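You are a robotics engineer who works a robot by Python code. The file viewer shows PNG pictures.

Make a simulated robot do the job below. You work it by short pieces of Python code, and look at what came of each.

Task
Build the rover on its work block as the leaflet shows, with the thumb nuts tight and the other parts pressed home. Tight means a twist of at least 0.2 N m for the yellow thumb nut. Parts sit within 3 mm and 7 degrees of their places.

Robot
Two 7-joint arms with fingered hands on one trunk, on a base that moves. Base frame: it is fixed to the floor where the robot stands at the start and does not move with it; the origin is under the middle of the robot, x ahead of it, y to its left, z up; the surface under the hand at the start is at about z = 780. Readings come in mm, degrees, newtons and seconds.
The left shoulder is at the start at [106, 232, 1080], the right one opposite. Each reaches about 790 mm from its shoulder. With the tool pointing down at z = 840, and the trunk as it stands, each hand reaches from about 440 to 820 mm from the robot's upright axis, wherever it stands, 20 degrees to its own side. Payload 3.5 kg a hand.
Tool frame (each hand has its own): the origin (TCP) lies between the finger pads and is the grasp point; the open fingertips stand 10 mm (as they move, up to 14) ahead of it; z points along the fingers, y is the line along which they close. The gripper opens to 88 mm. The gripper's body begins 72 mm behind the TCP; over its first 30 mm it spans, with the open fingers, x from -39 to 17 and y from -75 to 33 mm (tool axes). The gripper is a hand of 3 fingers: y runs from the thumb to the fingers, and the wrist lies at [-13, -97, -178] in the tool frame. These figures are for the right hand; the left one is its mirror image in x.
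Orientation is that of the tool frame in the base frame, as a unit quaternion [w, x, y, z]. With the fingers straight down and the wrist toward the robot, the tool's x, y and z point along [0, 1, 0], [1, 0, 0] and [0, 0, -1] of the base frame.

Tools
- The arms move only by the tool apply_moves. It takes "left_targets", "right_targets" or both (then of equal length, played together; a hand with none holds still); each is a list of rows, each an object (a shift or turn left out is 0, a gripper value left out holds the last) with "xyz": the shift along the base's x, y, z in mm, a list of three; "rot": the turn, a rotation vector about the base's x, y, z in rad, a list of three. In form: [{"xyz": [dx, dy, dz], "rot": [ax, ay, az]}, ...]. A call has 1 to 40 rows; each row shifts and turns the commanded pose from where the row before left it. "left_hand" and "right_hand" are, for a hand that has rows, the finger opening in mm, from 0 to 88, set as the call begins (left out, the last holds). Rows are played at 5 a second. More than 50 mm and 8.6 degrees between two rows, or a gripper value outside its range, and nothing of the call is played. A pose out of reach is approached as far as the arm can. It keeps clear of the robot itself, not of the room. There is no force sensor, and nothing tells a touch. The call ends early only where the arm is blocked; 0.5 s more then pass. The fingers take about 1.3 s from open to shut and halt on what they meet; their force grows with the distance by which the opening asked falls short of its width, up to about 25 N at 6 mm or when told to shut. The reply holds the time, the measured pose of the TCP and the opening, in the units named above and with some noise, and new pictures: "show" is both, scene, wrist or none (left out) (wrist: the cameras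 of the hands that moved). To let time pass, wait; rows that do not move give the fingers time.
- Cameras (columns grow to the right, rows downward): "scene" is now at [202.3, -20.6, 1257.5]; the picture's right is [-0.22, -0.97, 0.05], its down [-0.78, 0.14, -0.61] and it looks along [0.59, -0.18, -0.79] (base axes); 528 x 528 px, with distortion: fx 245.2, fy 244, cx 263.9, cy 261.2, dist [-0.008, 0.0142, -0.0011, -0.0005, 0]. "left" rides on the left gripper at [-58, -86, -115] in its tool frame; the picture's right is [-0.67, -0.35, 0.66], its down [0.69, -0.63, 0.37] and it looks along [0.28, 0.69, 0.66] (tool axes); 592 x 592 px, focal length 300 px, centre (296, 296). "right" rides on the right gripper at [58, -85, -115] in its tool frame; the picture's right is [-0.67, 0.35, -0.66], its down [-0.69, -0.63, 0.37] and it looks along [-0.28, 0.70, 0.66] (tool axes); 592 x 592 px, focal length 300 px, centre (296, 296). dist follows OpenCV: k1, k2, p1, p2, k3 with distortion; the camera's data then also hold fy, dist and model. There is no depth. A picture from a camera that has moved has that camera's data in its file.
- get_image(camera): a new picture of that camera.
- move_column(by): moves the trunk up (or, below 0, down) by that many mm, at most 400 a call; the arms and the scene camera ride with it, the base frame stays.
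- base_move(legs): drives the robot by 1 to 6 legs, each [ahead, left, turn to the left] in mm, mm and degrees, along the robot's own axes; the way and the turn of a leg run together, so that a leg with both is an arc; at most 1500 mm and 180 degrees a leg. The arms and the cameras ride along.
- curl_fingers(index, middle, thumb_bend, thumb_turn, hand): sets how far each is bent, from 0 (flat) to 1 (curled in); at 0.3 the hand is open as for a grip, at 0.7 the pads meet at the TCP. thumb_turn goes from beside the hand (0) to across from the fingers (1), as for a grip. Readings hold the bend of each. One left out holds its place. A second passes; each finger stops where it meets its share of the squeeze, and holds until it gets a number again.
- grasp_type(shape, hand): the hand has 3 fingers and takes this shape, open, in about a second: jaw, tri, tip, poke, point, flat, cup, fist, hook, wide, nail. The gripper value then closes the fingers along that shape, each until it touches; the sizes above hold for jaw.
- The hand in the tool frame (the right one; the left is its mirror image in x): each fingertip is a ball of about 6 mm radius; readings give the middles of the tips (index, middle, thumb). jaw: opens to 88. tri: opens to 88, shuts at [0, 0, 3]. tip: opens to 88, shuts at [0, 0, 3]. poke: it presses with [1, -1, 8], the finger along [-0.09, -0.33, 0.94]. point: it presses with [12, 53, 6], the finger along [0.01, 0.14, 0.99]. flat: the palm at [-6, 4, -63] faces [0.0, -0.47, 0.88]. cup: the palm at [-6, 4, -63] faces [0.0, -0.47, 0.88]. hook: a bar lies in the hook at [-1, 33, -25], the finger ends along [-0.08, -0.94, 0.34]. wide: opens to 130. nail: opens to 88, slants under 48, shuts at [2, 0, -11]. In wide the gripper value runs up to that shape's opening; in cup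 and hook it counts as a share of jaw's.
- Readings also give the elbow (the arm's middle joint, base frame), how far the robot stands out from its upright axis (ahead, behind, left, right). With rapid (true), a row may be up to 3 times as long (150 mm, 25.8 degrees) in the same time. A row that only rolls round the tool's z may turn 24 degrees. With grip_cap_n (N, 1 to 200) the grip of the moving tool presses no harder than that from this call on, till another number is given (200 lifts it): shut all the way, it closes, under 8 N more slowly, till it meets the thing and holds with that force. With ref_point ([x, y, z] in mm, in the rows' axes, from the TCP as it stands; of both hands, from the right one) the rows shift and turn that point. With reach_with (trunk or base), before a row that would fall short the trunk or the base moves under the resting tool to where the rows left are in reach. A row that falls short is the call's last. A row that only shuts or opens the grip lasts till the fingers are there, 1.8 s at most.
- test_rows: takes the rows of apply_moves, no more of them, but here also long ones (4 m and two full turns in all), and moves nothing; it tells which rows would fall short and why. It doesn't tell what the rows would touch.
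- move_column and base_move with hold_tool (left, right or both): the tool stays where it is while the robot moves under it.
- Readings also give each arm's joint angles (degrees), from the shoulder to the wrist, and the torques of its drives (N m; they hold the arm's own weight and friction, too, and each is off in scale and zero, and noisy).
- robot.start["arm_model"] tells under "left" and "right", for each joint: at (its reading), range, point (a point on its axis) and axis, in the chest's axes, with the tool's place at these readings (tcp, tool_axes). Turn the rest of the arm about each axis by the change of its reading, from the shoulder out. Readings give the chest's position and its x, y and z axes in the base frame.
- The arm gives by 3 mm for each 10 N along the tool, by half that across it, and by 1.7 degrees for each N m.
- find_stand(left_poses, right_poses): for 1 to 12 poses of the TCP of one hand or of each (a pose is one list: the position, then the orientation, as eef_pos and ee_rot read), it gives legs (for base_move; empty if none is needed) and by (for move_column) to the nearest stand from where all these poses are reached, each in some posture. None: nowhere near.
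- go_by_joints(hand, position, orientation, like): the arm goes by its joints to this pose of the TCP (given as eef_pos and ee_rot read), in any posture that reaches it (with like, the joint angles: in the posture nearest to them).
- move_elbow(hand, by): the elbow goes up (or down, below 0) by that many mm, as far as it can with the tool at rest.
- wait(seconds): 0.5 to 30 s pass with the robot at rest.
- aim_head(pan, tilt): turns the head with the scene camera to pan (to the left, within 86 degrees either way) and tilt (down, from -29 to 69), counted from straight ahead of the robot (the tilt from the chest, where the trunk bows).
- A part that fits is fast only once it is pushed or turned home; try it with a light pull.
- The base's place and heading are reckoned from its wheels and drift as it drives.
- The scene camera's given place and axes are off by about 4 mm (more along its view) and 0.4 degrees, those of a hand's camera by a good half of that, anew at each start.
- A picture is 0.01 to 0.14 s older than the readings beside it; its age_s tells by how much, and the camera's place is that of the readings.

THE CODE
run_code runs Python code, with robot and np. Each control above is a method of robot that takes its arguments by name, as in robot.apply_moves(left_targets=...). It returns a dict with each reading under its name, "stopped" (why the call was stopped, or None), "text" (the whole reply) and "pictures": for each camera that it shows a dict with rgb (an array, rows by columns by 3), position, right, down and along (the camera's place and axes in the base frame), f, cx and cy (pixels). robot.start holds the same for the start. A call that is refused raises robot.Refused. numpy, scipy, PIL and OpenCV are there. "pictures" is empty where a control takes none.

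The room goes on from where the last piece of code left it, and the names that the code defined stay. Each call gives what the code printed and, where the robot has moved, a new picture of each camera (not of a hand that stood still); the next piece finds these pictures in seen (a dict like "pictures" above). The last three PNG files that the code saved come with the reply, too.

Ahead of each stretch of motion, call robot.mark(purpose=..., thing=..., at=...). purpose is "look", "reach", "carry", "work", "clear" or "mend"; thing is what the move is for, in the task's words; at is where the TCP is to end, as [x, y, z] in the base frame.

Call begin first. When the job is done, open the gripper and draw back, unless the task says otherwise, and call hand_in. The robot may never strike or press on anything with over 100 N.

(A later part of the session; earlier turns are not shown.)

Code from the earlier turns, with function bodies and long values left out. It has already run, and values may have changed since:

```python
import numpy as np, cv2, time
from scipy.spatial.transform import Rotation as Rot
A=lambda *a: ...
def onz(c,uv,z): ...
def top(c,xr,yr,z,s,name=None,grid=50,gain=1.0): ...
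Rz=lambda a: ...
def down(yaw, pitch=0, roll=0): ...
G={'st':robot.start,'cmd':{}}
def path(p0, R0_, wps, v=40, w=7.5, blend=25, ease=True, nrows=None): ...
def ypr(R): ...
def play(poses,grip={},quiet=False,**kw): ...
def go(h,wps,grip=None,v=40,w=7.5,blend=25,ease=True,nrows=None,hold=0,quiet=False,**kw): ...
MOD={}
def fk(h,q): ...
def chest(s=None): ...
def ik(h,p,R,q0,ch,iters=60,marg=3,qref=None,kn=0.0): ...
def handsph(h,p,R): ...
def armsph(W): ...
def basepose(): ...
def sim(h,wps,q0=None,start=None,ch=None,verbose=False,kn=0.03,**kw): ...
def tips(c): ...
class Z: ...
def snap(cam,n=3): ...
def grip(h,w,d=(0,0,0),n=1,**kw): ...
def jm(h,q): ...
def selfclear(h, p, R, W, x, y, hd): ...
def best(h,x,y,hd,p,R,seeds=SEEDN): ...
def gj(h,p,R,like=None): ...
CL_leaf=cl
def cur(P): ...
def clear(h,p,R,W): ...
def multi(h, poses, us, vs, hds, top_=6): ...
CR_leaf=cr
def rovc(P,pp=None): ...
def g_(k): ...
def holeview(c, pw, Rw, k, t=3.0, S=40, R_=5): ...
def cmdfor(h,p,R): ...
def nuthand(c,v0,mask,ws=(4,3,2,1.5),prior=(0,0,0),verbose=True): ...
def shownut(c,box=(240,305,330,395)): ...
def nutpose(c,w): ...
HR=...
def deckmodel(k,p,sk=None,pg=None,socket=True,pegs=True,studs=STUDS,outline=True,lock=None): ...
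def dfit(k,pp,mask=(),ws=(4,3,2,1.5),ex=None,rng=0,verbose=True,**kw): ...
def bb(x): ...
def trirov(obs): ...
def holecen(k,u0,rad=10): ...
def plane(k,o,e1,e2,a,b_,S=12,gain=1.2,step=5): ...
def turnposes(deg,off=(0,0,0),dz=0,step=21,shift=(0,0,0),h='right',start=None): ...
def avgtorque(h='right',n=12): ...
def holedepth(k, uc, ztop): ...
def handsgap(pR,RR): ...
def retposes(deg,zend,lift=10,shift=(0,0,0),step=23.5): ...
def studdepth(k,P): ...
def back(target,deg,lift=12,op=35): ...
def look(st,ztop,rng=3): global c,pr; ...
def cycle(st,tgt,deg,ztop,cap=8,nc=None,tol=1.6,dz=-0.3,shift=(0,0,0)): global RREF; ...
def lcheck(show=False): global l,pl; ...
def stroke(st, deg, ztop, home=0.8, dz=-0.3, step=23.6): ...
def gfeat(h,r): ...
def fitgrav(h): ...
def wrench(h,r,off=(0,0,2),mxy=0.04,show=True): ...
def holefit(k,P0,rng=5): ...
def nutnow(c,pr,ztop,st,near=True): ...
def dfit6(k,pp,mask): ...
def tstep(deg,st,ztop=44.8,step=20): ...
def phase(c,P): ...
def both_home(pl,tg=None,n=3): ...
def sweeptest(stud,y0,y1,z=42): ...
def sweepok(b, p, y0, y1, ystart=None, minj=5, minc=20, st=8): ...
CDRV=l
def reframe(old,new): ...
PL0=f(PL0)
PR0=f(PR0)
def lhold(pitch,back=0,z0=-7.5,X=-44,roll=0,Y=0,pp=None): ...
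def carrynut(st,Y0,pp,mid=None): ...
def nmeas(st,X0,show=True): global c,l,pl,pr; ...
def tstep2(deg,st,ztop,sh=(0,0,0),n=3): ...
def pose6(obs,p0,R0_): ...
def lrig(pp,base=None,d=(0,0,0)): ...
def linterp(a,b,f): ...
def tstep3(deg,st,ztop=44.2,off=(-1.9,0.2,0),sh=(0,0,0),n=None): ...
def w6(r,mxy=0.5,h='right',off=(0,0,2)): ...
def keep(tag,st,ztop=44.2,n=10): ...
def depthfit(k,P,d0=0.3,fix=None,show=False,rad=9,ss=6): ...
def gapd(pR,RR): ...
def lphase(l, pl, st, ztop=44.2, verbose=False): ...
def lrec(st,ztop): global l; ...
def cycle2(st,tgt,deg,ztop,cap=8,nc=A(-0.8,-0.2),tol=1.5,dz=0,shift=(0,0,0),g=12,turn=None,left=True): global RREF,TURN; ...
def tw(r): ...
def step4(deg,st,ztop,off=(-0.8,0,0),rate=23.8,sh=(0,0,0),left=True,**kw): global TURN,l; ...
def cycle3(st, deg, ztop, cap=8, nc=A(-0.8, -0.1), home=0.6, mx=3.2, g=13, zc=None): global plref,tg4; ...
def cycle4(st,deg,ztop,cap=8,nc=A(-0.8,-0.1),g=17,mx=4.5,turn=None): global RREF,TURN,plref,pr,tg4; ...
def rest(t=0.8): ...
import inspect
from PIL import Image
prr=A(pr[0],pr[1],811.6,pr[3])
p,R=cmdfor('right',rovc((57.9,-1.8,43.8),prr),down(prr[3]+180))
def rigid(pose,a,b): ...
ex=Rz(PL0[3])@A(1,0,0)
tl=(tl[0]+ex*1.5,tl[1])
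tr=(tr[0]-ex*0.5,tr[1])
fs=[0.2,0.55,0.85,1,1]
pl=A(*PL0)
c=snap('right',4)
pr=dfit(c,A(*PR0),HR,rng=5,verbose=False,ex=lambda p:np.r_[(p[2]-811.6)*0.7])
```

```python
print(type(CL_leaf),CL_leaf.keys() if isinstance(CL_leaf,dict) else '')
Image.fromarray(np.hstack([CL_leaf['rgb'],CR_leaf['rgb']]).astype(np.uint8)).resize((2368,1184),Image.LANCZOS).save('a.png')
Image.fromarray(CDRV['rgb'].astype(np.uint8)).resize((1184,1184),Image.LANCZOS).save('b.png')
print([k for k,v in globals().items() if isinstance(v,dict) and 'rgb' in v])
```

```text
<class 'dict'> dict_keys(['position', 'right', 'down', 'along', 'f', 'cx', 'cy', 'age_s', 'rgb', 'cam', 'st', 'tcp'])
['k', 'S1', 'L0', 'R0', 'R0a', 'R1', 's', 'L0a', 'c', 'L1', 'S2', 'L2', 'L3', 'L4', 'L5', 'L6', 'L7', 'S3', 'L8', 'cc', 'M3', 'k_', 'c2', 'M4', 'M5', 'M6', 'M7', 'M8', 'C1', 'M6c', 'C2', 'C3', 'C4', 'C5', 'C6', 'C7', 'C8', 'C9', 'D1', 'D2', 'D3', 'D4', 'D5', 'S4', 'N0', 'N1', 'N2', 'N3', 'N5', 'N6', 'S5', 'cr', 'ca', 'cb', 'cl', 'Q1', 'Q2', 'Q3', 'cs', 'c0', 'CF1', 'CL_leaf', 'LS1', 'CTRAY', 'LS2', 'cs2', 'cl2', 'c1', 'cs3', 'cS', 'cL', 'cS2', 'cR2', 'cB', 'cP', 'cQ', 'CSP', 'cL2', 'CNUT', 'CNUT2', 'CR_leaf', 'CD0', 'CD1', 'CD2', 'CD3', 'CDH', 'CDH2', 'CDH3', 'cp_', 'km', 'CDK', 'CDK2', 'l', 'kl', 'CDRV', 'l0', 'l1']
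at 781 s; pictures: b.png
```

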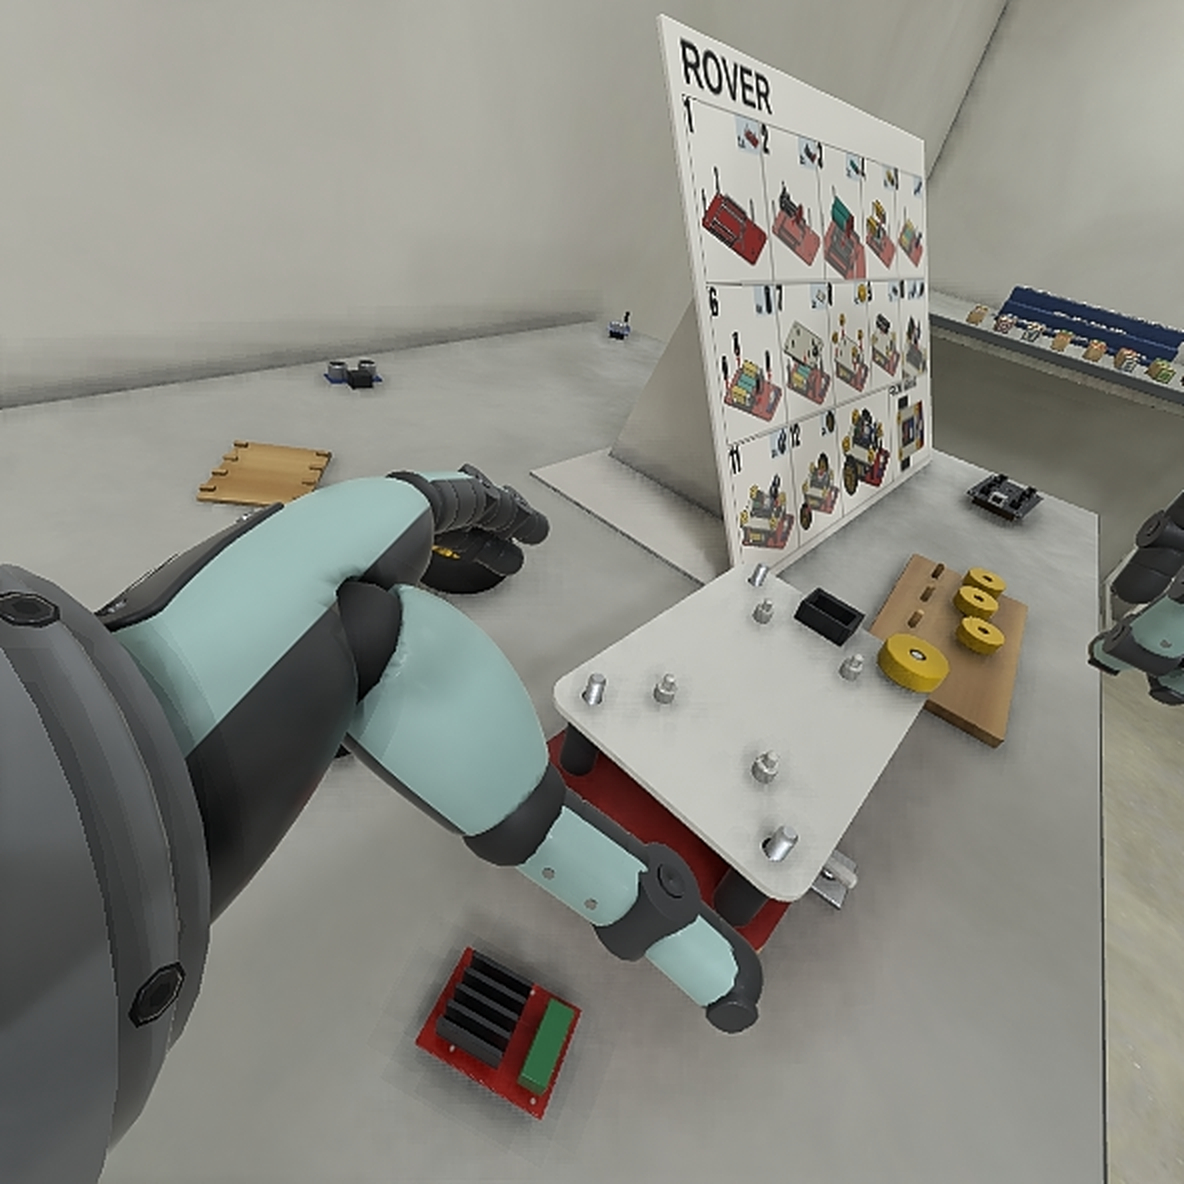

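```python
Image.fromarray(CL_leaf['rgb'].astype(np.uint8)).resize((1480,1480),Image.LANCZOS).save('a.png')
Image.fromarray(CR_leaf['rgb'].astype(np.uint8)).resize((1480,1480),Image.LANCZOS).save('b.png')
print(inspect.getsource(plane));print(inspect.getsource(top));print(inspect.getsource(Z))
```

```text
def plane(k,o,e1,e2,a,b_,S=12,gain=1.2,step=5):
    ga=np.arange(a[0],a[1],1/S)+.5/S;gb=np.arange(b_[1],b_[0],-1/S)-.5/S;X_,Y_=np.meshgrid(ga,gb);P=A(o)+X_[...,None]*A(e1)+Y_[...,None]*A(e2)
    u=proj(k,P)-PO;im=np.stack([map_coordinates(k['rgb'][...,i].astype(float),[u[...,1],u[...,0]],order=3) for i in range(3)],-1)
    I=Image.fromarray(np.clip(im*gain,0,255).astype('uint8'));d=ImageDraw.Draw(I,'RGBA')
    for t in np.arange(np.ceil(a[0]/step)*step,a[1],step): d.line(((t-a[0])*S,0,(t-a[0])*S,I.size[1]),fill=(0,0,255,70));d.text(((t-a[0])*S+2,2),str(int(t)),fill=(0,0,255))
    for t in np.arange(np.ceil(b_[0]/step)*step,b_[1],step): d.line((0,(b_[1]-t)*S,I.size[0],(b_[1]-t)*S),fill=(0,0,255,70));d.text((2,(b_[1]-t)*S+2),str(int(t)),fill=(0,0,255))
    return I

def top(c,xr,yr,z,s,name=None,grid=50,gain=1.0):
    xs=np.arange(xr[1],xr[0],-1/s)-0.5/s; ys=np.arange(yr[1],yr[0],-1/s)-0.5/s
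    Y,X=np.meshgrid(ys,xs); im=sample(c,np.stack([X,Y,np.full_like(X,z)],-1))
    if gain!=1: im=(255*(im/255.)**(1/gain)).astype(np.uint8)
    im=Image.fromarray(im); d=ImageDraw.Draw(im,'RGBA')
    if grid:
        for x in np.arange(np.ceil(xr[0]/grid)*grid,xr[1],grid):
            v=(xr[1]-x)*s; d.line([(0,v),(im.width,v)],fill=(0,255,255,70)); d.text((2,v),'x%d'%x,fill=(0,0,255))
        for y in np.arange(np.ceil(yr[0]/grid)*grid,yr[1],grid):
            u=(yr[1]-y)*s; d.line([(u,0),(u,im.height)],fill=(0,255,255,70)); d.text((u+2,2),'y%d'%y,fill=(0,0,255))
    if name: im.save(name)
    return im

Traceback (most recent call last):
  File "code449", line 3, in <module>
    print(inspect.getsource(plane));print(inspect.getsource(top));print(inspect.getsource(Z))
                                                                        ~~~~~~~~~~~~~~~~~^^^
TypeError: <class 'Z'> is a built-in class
at 781 s; pictures: a.png, b.png
```

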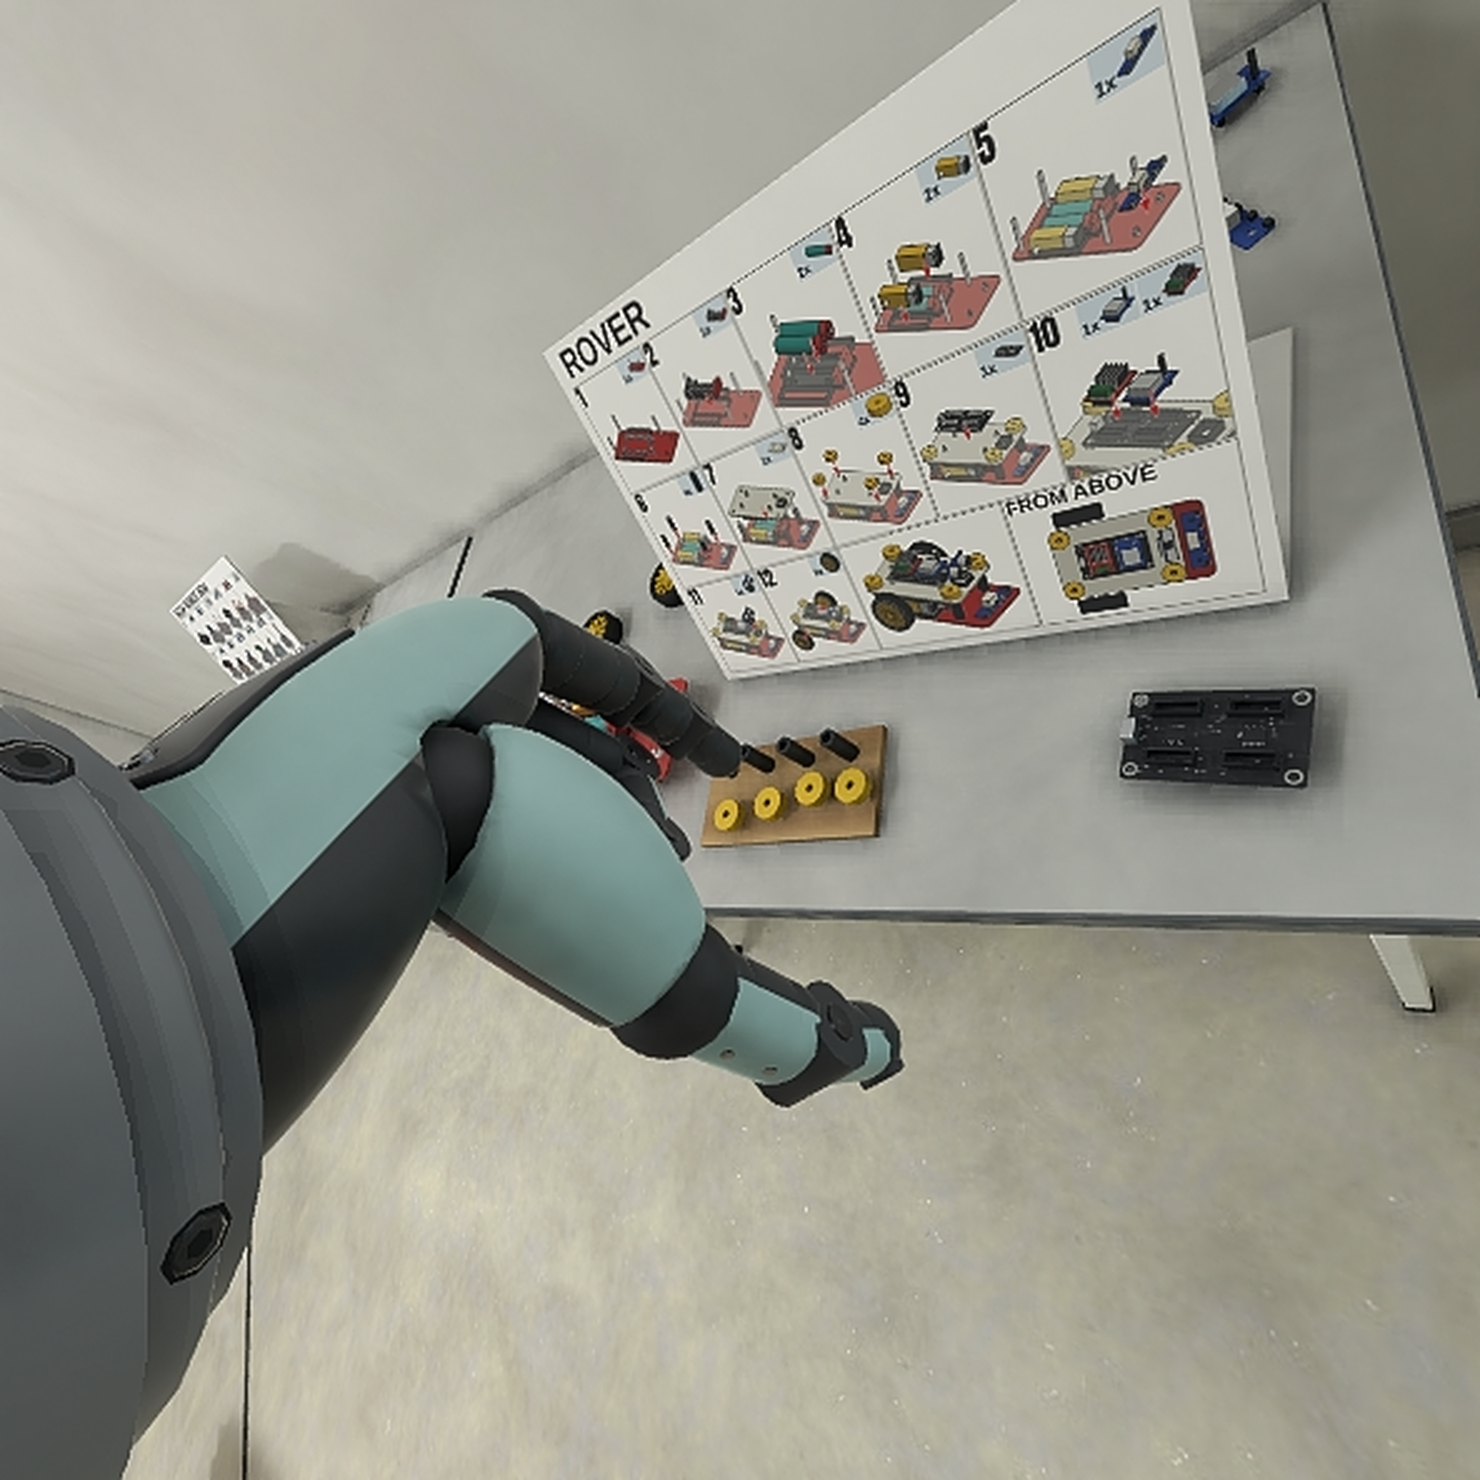

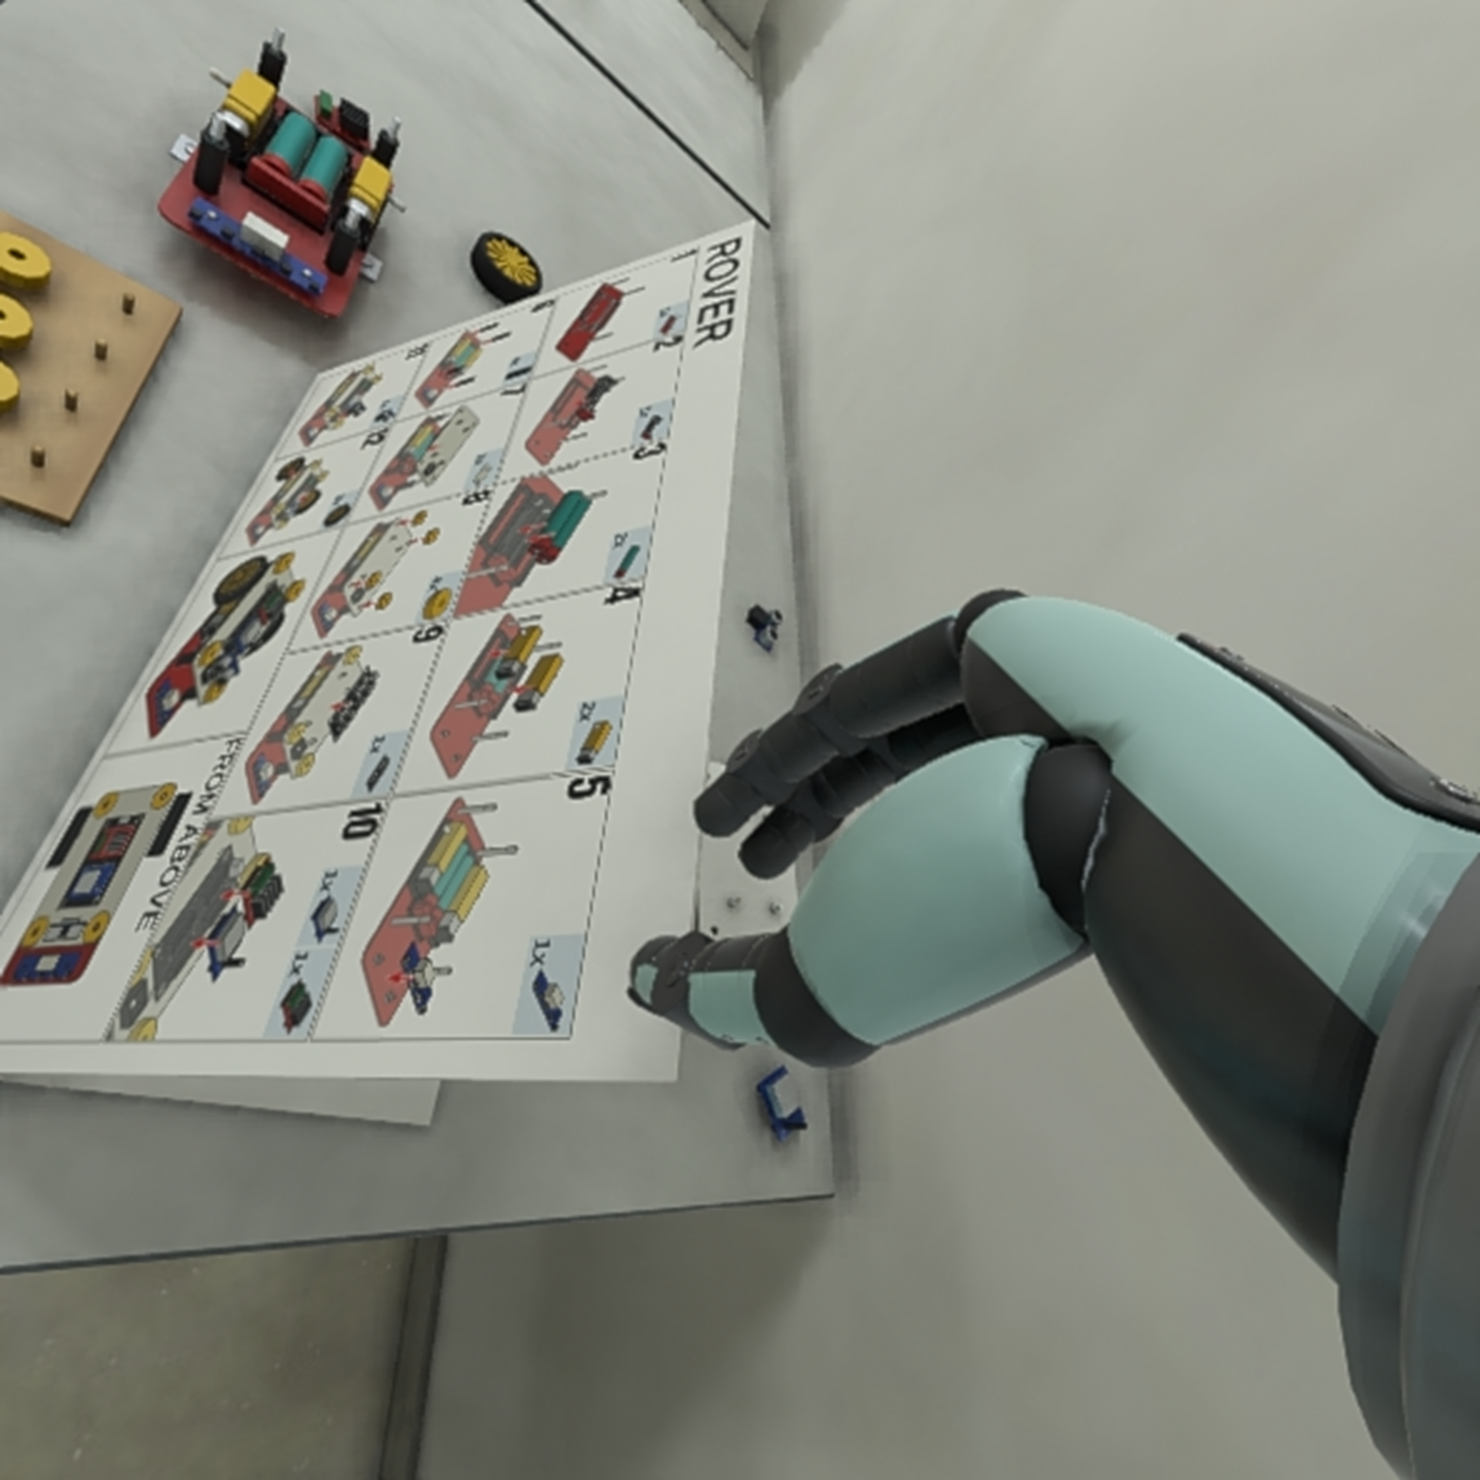

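```python
z=Z(CL_leaf,(440,265,540,325),12,1.6);z.save('a.png')
z=Z(CL_leaf,(340,110,510,260),8,1.2);z.save('b.png')
z=Z(CDRV,(470,225,530,270),14,1.6);z.save('c.png')
print(onz(CL_leaf,(487,295),784), cur(A(292,-358,784)))
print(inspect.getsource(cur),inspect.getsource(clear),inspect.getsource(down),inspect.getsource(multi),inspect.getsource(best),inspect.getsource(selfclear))
```

```text
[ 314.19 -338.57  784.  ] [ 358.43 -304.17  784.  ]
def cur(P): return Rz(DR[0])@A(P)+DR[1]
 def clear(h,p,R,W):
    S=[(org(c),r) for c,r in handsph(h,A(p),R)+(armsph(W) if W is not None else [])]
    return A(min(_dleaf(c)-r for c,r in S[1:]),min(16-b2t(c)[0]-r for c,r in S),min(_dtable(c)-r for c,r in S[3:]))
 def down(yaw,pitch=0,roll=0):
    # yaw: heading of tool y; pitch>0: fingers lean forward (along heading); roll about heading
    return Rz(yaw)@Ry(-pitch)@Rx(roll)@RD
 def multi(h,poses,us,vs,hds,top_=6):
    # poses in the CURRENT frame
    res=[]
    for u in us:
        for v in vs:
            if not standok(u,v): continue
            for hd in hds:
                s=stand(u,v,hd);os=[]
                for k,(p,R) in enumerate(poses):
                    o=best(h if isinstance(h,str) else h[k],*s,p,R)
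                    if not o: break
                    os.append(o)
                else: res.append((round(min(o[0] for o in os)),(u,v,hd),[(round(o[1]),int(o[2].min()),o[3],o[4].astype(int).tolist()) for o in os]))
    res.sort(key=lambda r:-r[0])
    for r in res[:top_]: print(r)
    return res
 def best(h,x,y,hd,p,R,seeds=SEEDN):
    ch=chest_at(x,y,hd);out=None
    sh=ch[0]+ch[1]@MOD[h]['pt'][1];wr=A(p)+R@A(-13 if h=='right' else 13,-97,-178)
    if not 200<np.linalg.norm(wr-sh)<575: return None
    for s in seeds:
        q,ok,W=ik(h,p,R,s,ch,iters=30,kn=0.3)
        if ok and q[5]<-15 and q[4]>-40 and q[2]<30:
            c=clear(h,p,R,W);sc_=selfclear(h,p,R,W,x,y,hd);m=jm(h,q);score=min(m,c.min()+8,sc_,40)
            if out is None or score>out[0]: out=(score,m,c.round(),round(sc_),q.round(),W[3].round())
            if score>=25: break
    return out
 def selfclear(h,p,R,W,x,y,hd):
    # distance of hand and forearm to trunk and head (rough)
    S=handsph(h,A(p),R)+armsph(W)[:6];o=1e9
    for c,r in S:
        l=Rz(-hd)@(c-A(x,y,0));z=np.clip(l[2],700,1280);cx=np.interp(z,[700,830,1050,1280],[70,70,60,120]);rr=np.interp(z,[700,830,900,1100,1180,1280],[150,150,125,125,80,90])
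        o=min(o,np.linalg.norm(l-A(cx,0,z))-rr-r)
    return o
at 781 s; pictures: a.png, b.png, c.png
```

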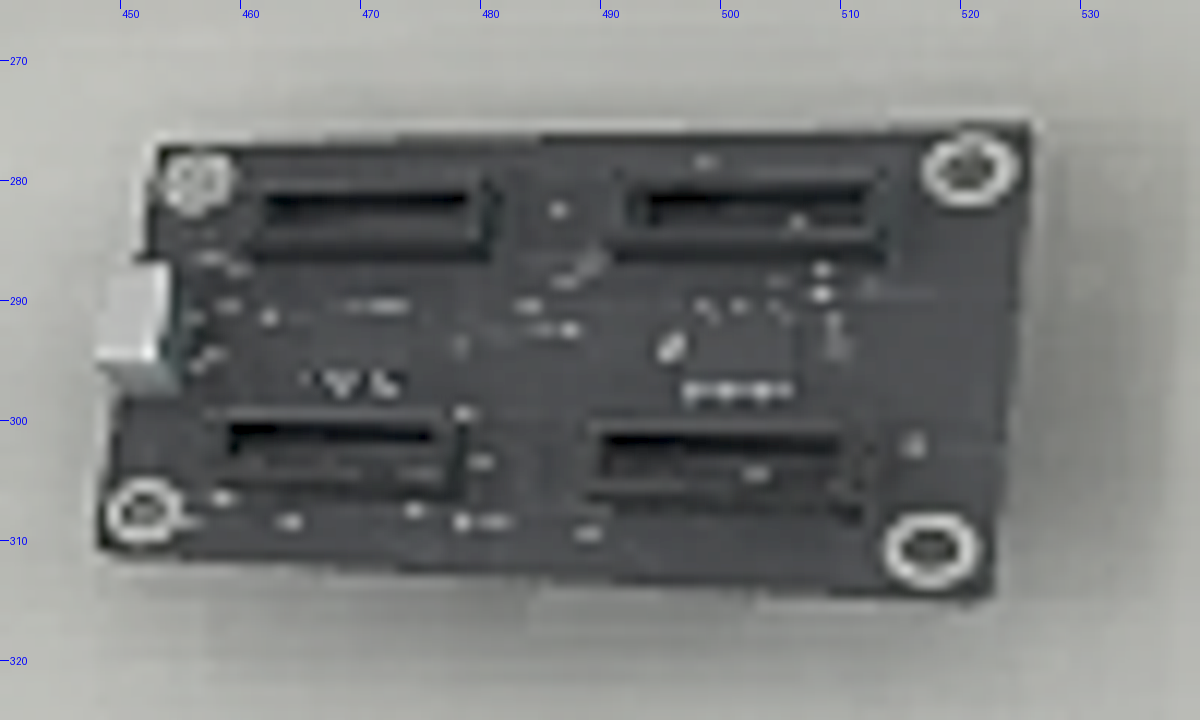

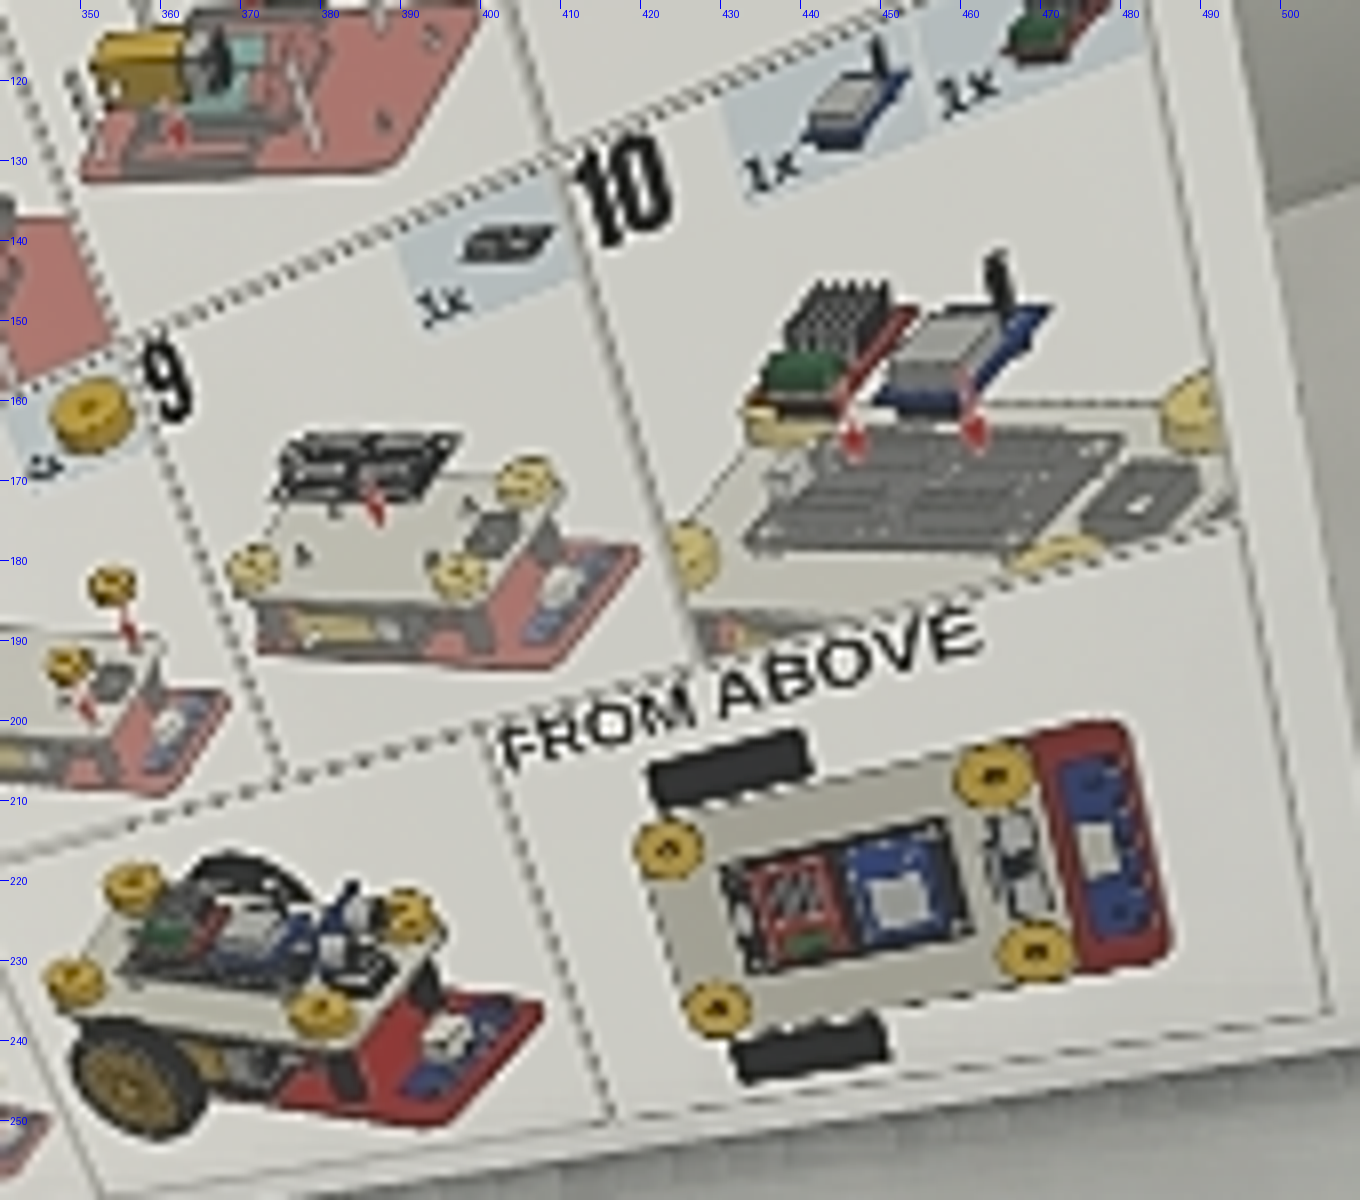

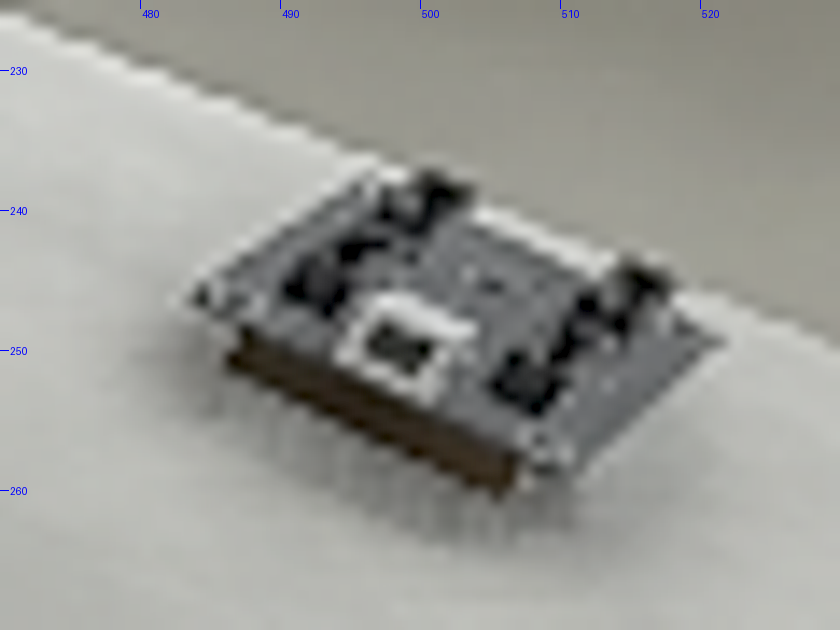

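```python
s=snap('scene',5)
z=Z(s,(460,305,528,350),14,1.5);z.save('a.png')
print(CDRV['st']['robot x, y, heading'] if 'st' in CDRV else None, CDRV['position'], s['position'])
top(s,(290,430),(-380,-220),790,6,'b.png',grid=20,gain=1.4)
top(CDRV,(290,430),(-380,-220),790,6,'c.png',grid=20,gain=1.4)
```

```text
[59.2, 419.4, -15.1] [507.4  379.63 996.88] [ 183.3  383.6 1391.7]
at 781 s; pictures: a.png, b.png, c.png
```

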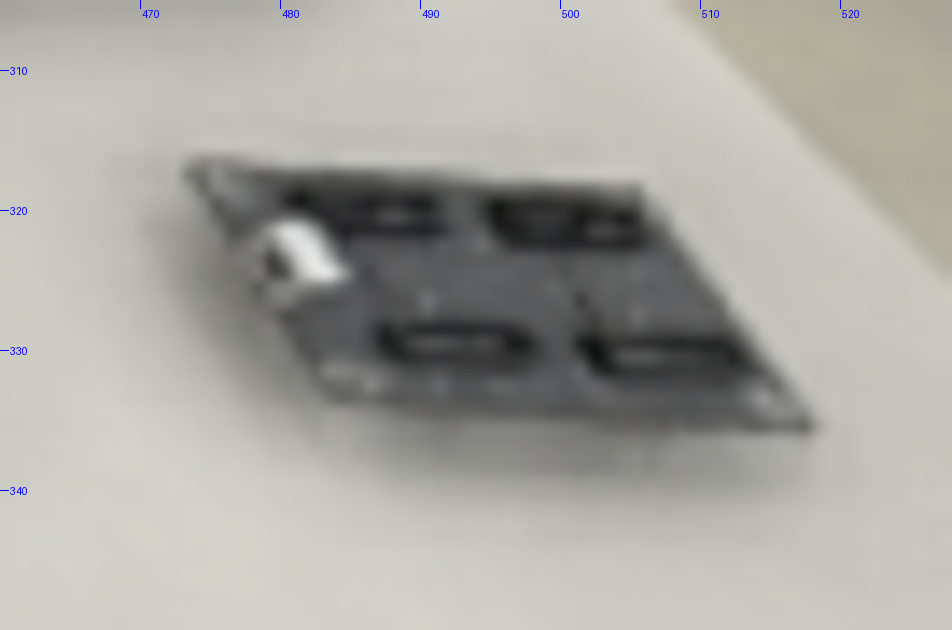

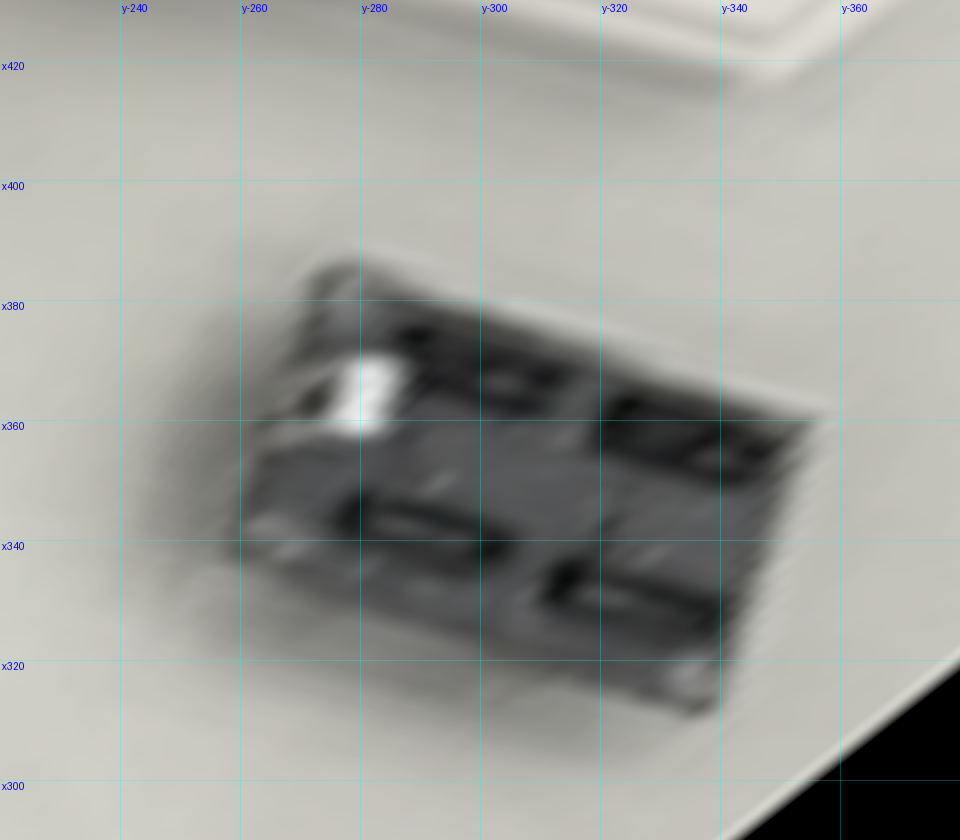

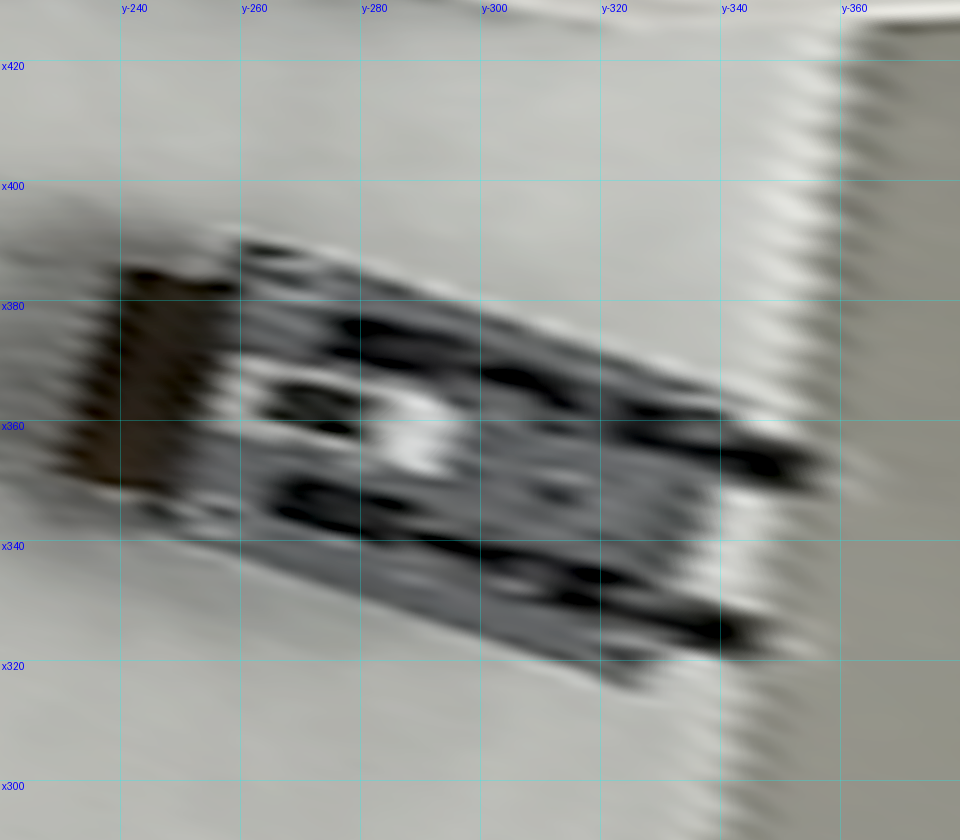

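```python
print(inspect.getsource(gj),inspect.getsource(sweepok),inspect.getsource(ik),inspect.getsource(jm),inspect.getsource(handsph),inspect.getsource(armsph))
print(MOD['right']['rg'])
ch=chest()
def sols(h,p,R,ch=None,n=40):
    ch=ch or chest();out=[];rg=MOD[h]['rg'];rs=np.random.RandomState(0)
    for i in range(n):
        q0=rg[:,0]+(rg[:,1]-rg[:,0])*rs.uniform(0.15,0.85,7)
        q,ok,W=ik(h,p,R,q0,ch,iters=60,kn=0.3)
        if ok and not any(np.abs(q-o[0]).max()<25 for o in out): out.append((q,W))
    for q,W in out: print('  q',q.round(),'margin',round(jm(h,q)),'elbow',W[3].round(),'clear',clear(h,p,R,W).round(),'self',round(selfclear(h,p,R,W,*basepose())))
    return out
print('pick');o1=sols('right',A(350,-303,792),down(-16.5))
print('place');o2=sols('right',rovc((0,0,42),PR0),down(-9.5))
```

```text
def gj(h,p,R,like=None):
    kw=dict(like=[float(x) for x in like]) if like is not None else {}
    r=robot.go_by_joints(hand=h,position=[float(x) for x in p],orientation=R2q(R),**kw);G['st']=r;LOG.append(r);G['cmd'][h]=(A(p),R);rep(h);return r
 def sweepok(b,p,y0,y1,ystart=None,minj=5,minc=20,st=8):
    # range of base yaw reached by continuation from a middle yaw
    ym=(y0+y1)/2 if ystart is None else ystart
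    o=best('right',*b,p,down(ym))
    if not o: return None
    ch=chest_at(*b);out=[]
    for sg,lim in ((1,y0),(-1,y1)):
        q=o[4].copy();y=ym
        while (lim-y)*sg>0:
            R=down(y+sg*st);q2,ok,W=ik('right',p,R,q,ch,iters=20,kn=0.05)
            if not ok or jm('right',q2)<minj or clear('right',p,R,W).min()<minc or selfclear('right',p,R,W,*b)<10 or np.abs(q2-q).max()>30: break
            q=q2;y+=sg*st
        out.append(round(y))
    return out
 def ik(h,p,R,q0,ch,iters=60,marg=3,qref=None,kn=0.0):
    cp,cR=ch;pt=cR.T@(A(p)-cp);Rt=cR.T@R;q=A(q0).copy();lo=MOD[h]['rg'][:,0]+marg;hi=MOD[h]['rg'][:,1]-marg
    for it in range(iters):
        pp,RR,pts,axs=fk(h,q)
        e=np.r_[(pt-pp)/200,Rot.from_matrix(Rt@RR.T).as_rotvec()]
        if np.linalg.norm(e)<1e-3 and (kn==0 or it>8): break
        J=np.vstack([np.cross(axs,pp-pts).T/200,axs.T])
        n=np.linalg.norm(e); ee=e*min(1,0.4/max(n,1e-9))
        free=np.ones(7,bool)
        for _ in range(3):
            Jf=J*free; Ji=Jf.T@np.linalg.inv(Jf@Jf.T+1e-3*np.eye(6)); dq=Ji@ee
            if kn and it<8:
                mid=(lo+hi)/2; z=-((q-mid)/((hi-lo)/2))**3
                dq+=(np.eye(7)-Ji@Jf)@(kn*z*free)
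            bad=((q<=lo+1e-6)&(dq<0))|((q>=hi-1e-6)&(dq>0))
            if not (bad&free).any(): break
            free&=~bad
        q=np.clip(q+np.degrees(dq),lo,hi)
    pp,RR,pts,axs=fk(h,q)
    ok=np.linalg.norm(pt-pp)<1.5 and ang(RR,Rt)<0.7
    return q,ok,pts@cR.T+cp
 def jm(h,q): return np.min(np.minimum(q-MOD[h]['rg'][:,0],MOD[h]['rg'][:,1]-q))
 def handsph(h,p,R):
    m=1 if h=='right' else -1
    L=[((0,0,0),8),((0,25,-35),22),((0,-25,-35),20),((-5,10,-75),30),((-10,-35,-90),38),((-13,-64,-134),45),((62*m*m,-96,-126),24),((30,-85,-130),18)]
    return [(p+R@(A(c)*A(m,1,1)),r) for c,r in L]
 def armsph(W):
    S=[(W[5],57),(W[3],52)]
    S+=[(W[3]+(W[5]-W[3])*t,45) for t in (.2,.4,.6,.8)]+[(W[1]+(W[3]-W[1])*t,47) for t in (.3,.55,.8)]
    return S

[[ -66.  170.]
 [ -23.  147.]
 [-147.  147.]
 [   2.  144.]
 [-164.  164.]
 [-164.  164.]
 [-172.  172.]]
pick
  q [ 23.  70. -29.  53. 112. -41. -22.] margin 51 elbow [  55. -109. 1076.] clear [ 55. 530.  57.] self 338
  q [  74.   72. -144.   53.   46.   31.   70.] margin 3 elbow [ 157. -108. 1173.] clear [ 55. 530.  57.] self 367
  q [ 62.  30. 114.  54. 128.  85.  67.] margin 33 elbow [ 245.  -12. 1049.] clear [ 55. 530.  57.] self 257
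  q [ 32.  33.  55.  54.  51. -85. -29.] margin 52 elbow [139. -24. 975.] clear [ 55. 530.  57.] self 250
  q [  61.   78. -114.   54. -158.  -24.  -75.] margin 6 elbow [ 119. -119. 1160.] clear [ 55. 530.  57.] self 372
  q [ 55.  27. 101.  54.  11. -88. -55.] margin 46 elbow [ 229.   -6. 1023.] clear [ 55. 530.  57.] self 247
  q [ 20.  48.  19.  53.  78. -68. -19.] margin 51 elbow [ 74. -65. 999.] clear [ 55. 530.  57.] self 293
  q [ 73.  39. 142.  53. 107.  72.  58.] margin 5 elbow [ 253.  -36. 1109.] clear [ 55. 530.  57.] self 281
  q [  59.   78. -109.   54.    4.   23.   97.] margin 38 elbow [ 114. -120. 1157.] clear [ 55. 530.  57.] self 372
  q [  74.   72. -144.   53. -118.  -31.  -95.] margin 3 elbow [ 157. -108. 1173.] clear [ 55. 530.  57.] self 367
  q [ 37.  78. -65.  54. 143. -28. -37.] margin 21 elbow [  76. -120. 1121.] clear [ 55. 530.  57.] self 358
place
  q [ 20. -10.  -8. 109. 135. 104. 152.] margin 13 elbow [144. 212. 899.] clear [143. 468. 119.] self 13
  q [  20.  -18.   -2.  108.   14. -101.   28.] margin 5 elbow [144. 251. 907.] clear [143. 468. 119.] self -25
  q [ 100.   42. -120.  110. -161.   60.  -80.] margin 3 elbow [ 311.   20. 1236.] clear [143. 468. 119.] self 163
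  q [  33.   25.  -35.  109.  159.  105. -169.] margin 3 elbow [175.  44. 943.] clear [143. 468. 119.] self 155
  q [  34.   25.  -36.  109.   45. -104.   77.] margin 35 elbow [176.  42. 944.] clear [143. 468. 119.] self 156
at 781 s; pictures: none, as the robot has not moved
```

```python
def jpath(h,qa,qb,ch=None,n=12,show=True):
    ch=ch or chest();cp,cR=ch;mn=np.full(3,1e9)
    for f in np.linspace(0,1,n+1):
        q=A(qa)+(A(qb)-A(qa))*f;p,R,pts,axs=fk(h,q);p=cp+cR@p;R=cR@R;W=pts@cR.T+cp;cl_=clear(h,p,R,W);mn=np.minimum(mn,cl_)
        if show: print('  ',p.round(),ypr(R).round(),cl_.round(),round(selfclear(h,p,R,W,*basepose())))
    return mn
pc,Rc=G['cmd']['right']
pA=A(455,110,935);RA=down(62)
qa=sim('right',[(pc+A(0,0,30),Rc),(pA,RA)])
pB=A(340,-300,885);RB=down(-16.5)
for like in ([23,65,-20,53,105,-45,-22],[35,70,-50,60,120,-30,-25],[59,78,-109,54,4,23,97]):
    qb,ok,W=ik('right',pB,RB,like,chest(),kn=0.0);print(qb.round(),ok);jpath('right',qa,qb,n=8)
```

```text
sim right rows 5 ok True clear leaf/wall/table [115. 452. 138.] jointmargin 15 q [ 112.   65. -132.  103.  -22.   28.   90.] elbow [ 219.  -54. 1304.]
[ 14.  81. -18.  69. 110. -49.  -7.] True
   [455. 110. 935.] [62.  0.  0.] [160. 502. 200.] 272
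   [516. 119. 943.] [54. 13. -6.] [126. 456. 205.] 283
   [564.  86. 951.] [ 43.  22. -10.] [ 86. 406. 204.] 305
   [588.  20. 949.] [ 29.  26. -11.] [ 42. 371. 197.] 337
   [581. -64. 935.] [ 14.  25. -11.] [ 16. 360. 184.] 354
   [ 542. -148.  912.] [ 1. 19. -9.] [ 43. 379. 168.] 360
   [ 481. -217.  890.] [-9. 12. -7.] [ 72. 422. 154.] 361
   [ 409. -267.  879.] [-15.   5.  -4.] [ 60. 480. 145.] 365
   [ 340. -300.  885.] [-16.   0.  -0.] [111. 541. 150.] 373
[ 29.  91. -49.  70. 128. -35. -17.] True
   [455. 110. 935.] [62.  0.  0.] [160. 502. 200.] 272
   [504. 102. 938.] [52. 12. -4.] [126. 463. 202.] 288
   [542.  58. 939.] [40. 19. -6.] [ 78. 419. 195.] 312
   [557. -12. 930.] [26. 22. -8.] [ 51. 393. 184.] 344
   [543. -93. 914.] [12. 20. -8.] [ 44. 390. 169.] 371
   [ 504. -168.  894.] [ 0. 15. -7.] [ 60. 411. 154.] 383
   [ 449. -229.  878.] [-9.  9. -6.] [ 66. 450. 144.] 388
   [ 390. -272.  874.] [-14.   3.  -4.] [ 69. 497. 140.] 394
   [ 340. -300.  885.] [-17.   0.   0.] [111. 541. 150.] 402
[  83.   91. -127.   70.   -9.   23.  111.] True
   [455. 110. 935.] [62.  0.  0.] [160. 502. 200.] 272
   [465.  68. 926.] [52.  1.  1.] [125. 484. 191.] 297
   [470.  22. 916.] [42.  1.  2.] [103. 470. 181.] 322
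   [467. -28. 906.] [32.  1.  3.] [ 83. 464. 171.] 339
   [457. -81. 897.] [22.  1.  3.] [ 87. 464. 162.] 350
   [ 439. -136.  889.] [13.  0.  3.] [100. 470. 154.] 360
   [ 414. -192.  884.] [ 3. -0.  3.] [110. 486. 149.] 368
   [ 380. -247.  882.] [-7. -0.  2.] [ 87. 509. 147.] 375
   [ 340. -300.  885.] [-17.   0.   0.] [111. 541. 150.] 381
at 781 s; pictures: none, as the robot has not moved
```

```python
pP=A(350,-303,792);pD=rovc((0,0,42),PR0);RD_=down(-9.5)
wps=[(pc+A(0,0,30),Rc),(A(430,40,915),down(45)),(A(345,-200,900),down(5)),(pB,RB),(pP,RB),(pB,RB),(A(350,-150,900),RB),(A(440,100,900),RD_),(pD+A(0,0,30),RD_),(pD,RD_)]
ps=path(pc,Rc,wps,v=48,w=8.4,blend=0,ease=False);print(len(ps))
cur_=(pc,Rc);rows=[]
for p,R in wps:
    rows.append({'xyz':(p-cur_[0]).tolist(),'rot':Rot.from_matrix(R@cur_[1].T).as_rotvec().tolist()});cur_=(p,R)
t=robot.test_rows(right_targets=rows);print(t['text'])
q=sim('right',wps,verbose=False)
for like in ([29,91,-49,70,128,-35,-17],[20,70,-10,70,100,-55,-10]):
  for pA,RA in ((A(380,40,950),down(45)),(A(340,-100,930),down(20))):
    qa=sim('right',[(pc+A(0,0,30),Rc),(pA,RA)])
    qb,ok,W=ik('right',pB,RB,like,chest(),kn=0.0);print(qb.round(),ok,jpath('right',qa,qb,n=12,show=False))
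```

```text
29
right hand would fall short: row 8, 9, 10 (row 8: joint 5, 7 at its end (1 is at the shoulder); short by 168.0 mm and 5.0 degrees; another posture of the arm reaches the last pose; with reach_with the robot looks for a place from which the rows are in reach)
right fingertips at the last pose, as now bent (base frame): [[511.0, 202.0, 850.0], [510.0, 188.0, 850.0], [483.0, 200.0, 851.0]]
sim right rows 35 ok False clear leaf/wall/table [ 65. 452.  71.] jointmargin 3 q [ 61.  46. -72. 110.  55. -87. 104.] elbow [ 240.  -34. 1077.]
sim right rows 7 ok True clear leaf/wall/table [116. 452. 139.] jointmargin 4 q [ 120.   87. -142.  118.  -43.   21.  115.] elbow [ 110.  -98. 1314.]
[ 29.  91. -49.  70. 128. -35. -17.] True [ 73.11 430.01 150.  ]
sim right rows 11 ok True clear leaf/wall/table [115. 452. 138.] jointmargin 6 q [ 108.  105. -136.  108.  -51.   25.  123.] elbow [  24. -113. 1278.]
[ 29.  91. -49.  70. 128. -35. -17.] True [ 91.78 469.67 150.  ]
sim right rows 7 ok True clear leaf/wall/table [116. 452. 139.] jointmargin 4 q [ 120.   87. -142.  118.  -43.   21.  115.] elbow [ 110.  -98. 1314.]
[ 12.  75.  -7.  68. 103. -55.  -4.] True [ 60.31 372.74 150.  ]
sim right rows 11 ok True clear leaf/wall/table [115. 452. 138.] jointmargin 6 q [ 108.  105. -136.  108.  -51.   25.  123.] elbow [  24. -113. 1278.]
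[ 12.  75.  -7.  68. 103. -55.  -4.] True [ 64.1  403.01 150.  ]
at 781 s; pictures: scene
```

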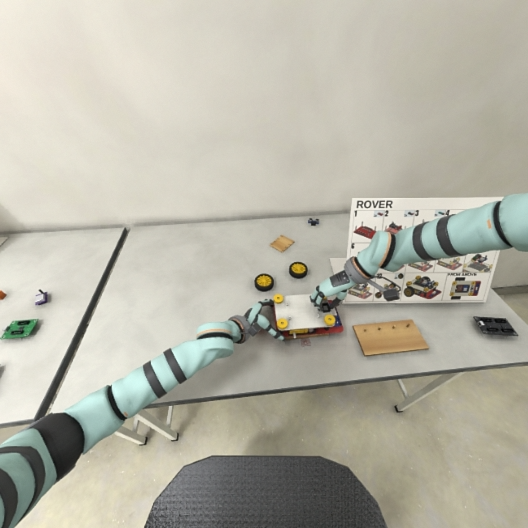

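```python
pc,Rc=G['cmd']['right']
robot.mark(purpose='clear',thing='rover',at=[390,50,945])
ps=[(pc,Rc)]*3+path(pc,Rc,[(pc+A(0,0,35),Rc),(A(390,50,945),down(50))],v=35,w=7.5)
r=play({'right':ps},{'right':30})
lcheck()
qa=A(r['right_joint angles'])
for like in ([29,91,-49,70,128,-35,-17],[20,70,-10,70,100,-55,-10],[25,80,-35,70,118,-42,-15]):
    qb,ok,W=ik('right',pB,RB,like,chest(),kn=0.0);print(qb.round(),ok,jpath('right',qa,qb,n=12,show=False))
```

```text
t=784.3 right p=[391.5  49.9 945.1] ypr=[50.2 -0.   0.1] err=[ 1.5 -0.1  0.1] rerr=[0.  0.1 0.2] w=30.0 q=[119, 83, -142, 115, -34, 23, 103] stop=None
  pl [499.7 204.3 808.8 -99.9] off [-3.1  0.3 -0.2] left tips [[-51.5, 51.7, -4.3], [-58.4, 46.5, -18.0], [-54.7, -54.9, 0.7]] err [-0.4  1.5  3.2]
[ 29.  91. -49.  70. 128. -35. -17.] True [ 71.31 423.52 148.65]
[ 12.  75.  -7.  69. 103. -55.  -4.] True [ 50.52 369.14 150.  ]
[ 21.  87. -34.  69. 119. -40. -11.] True [ 66.45 408.98 149.94]
at 784 s; pictures: scene, right
```

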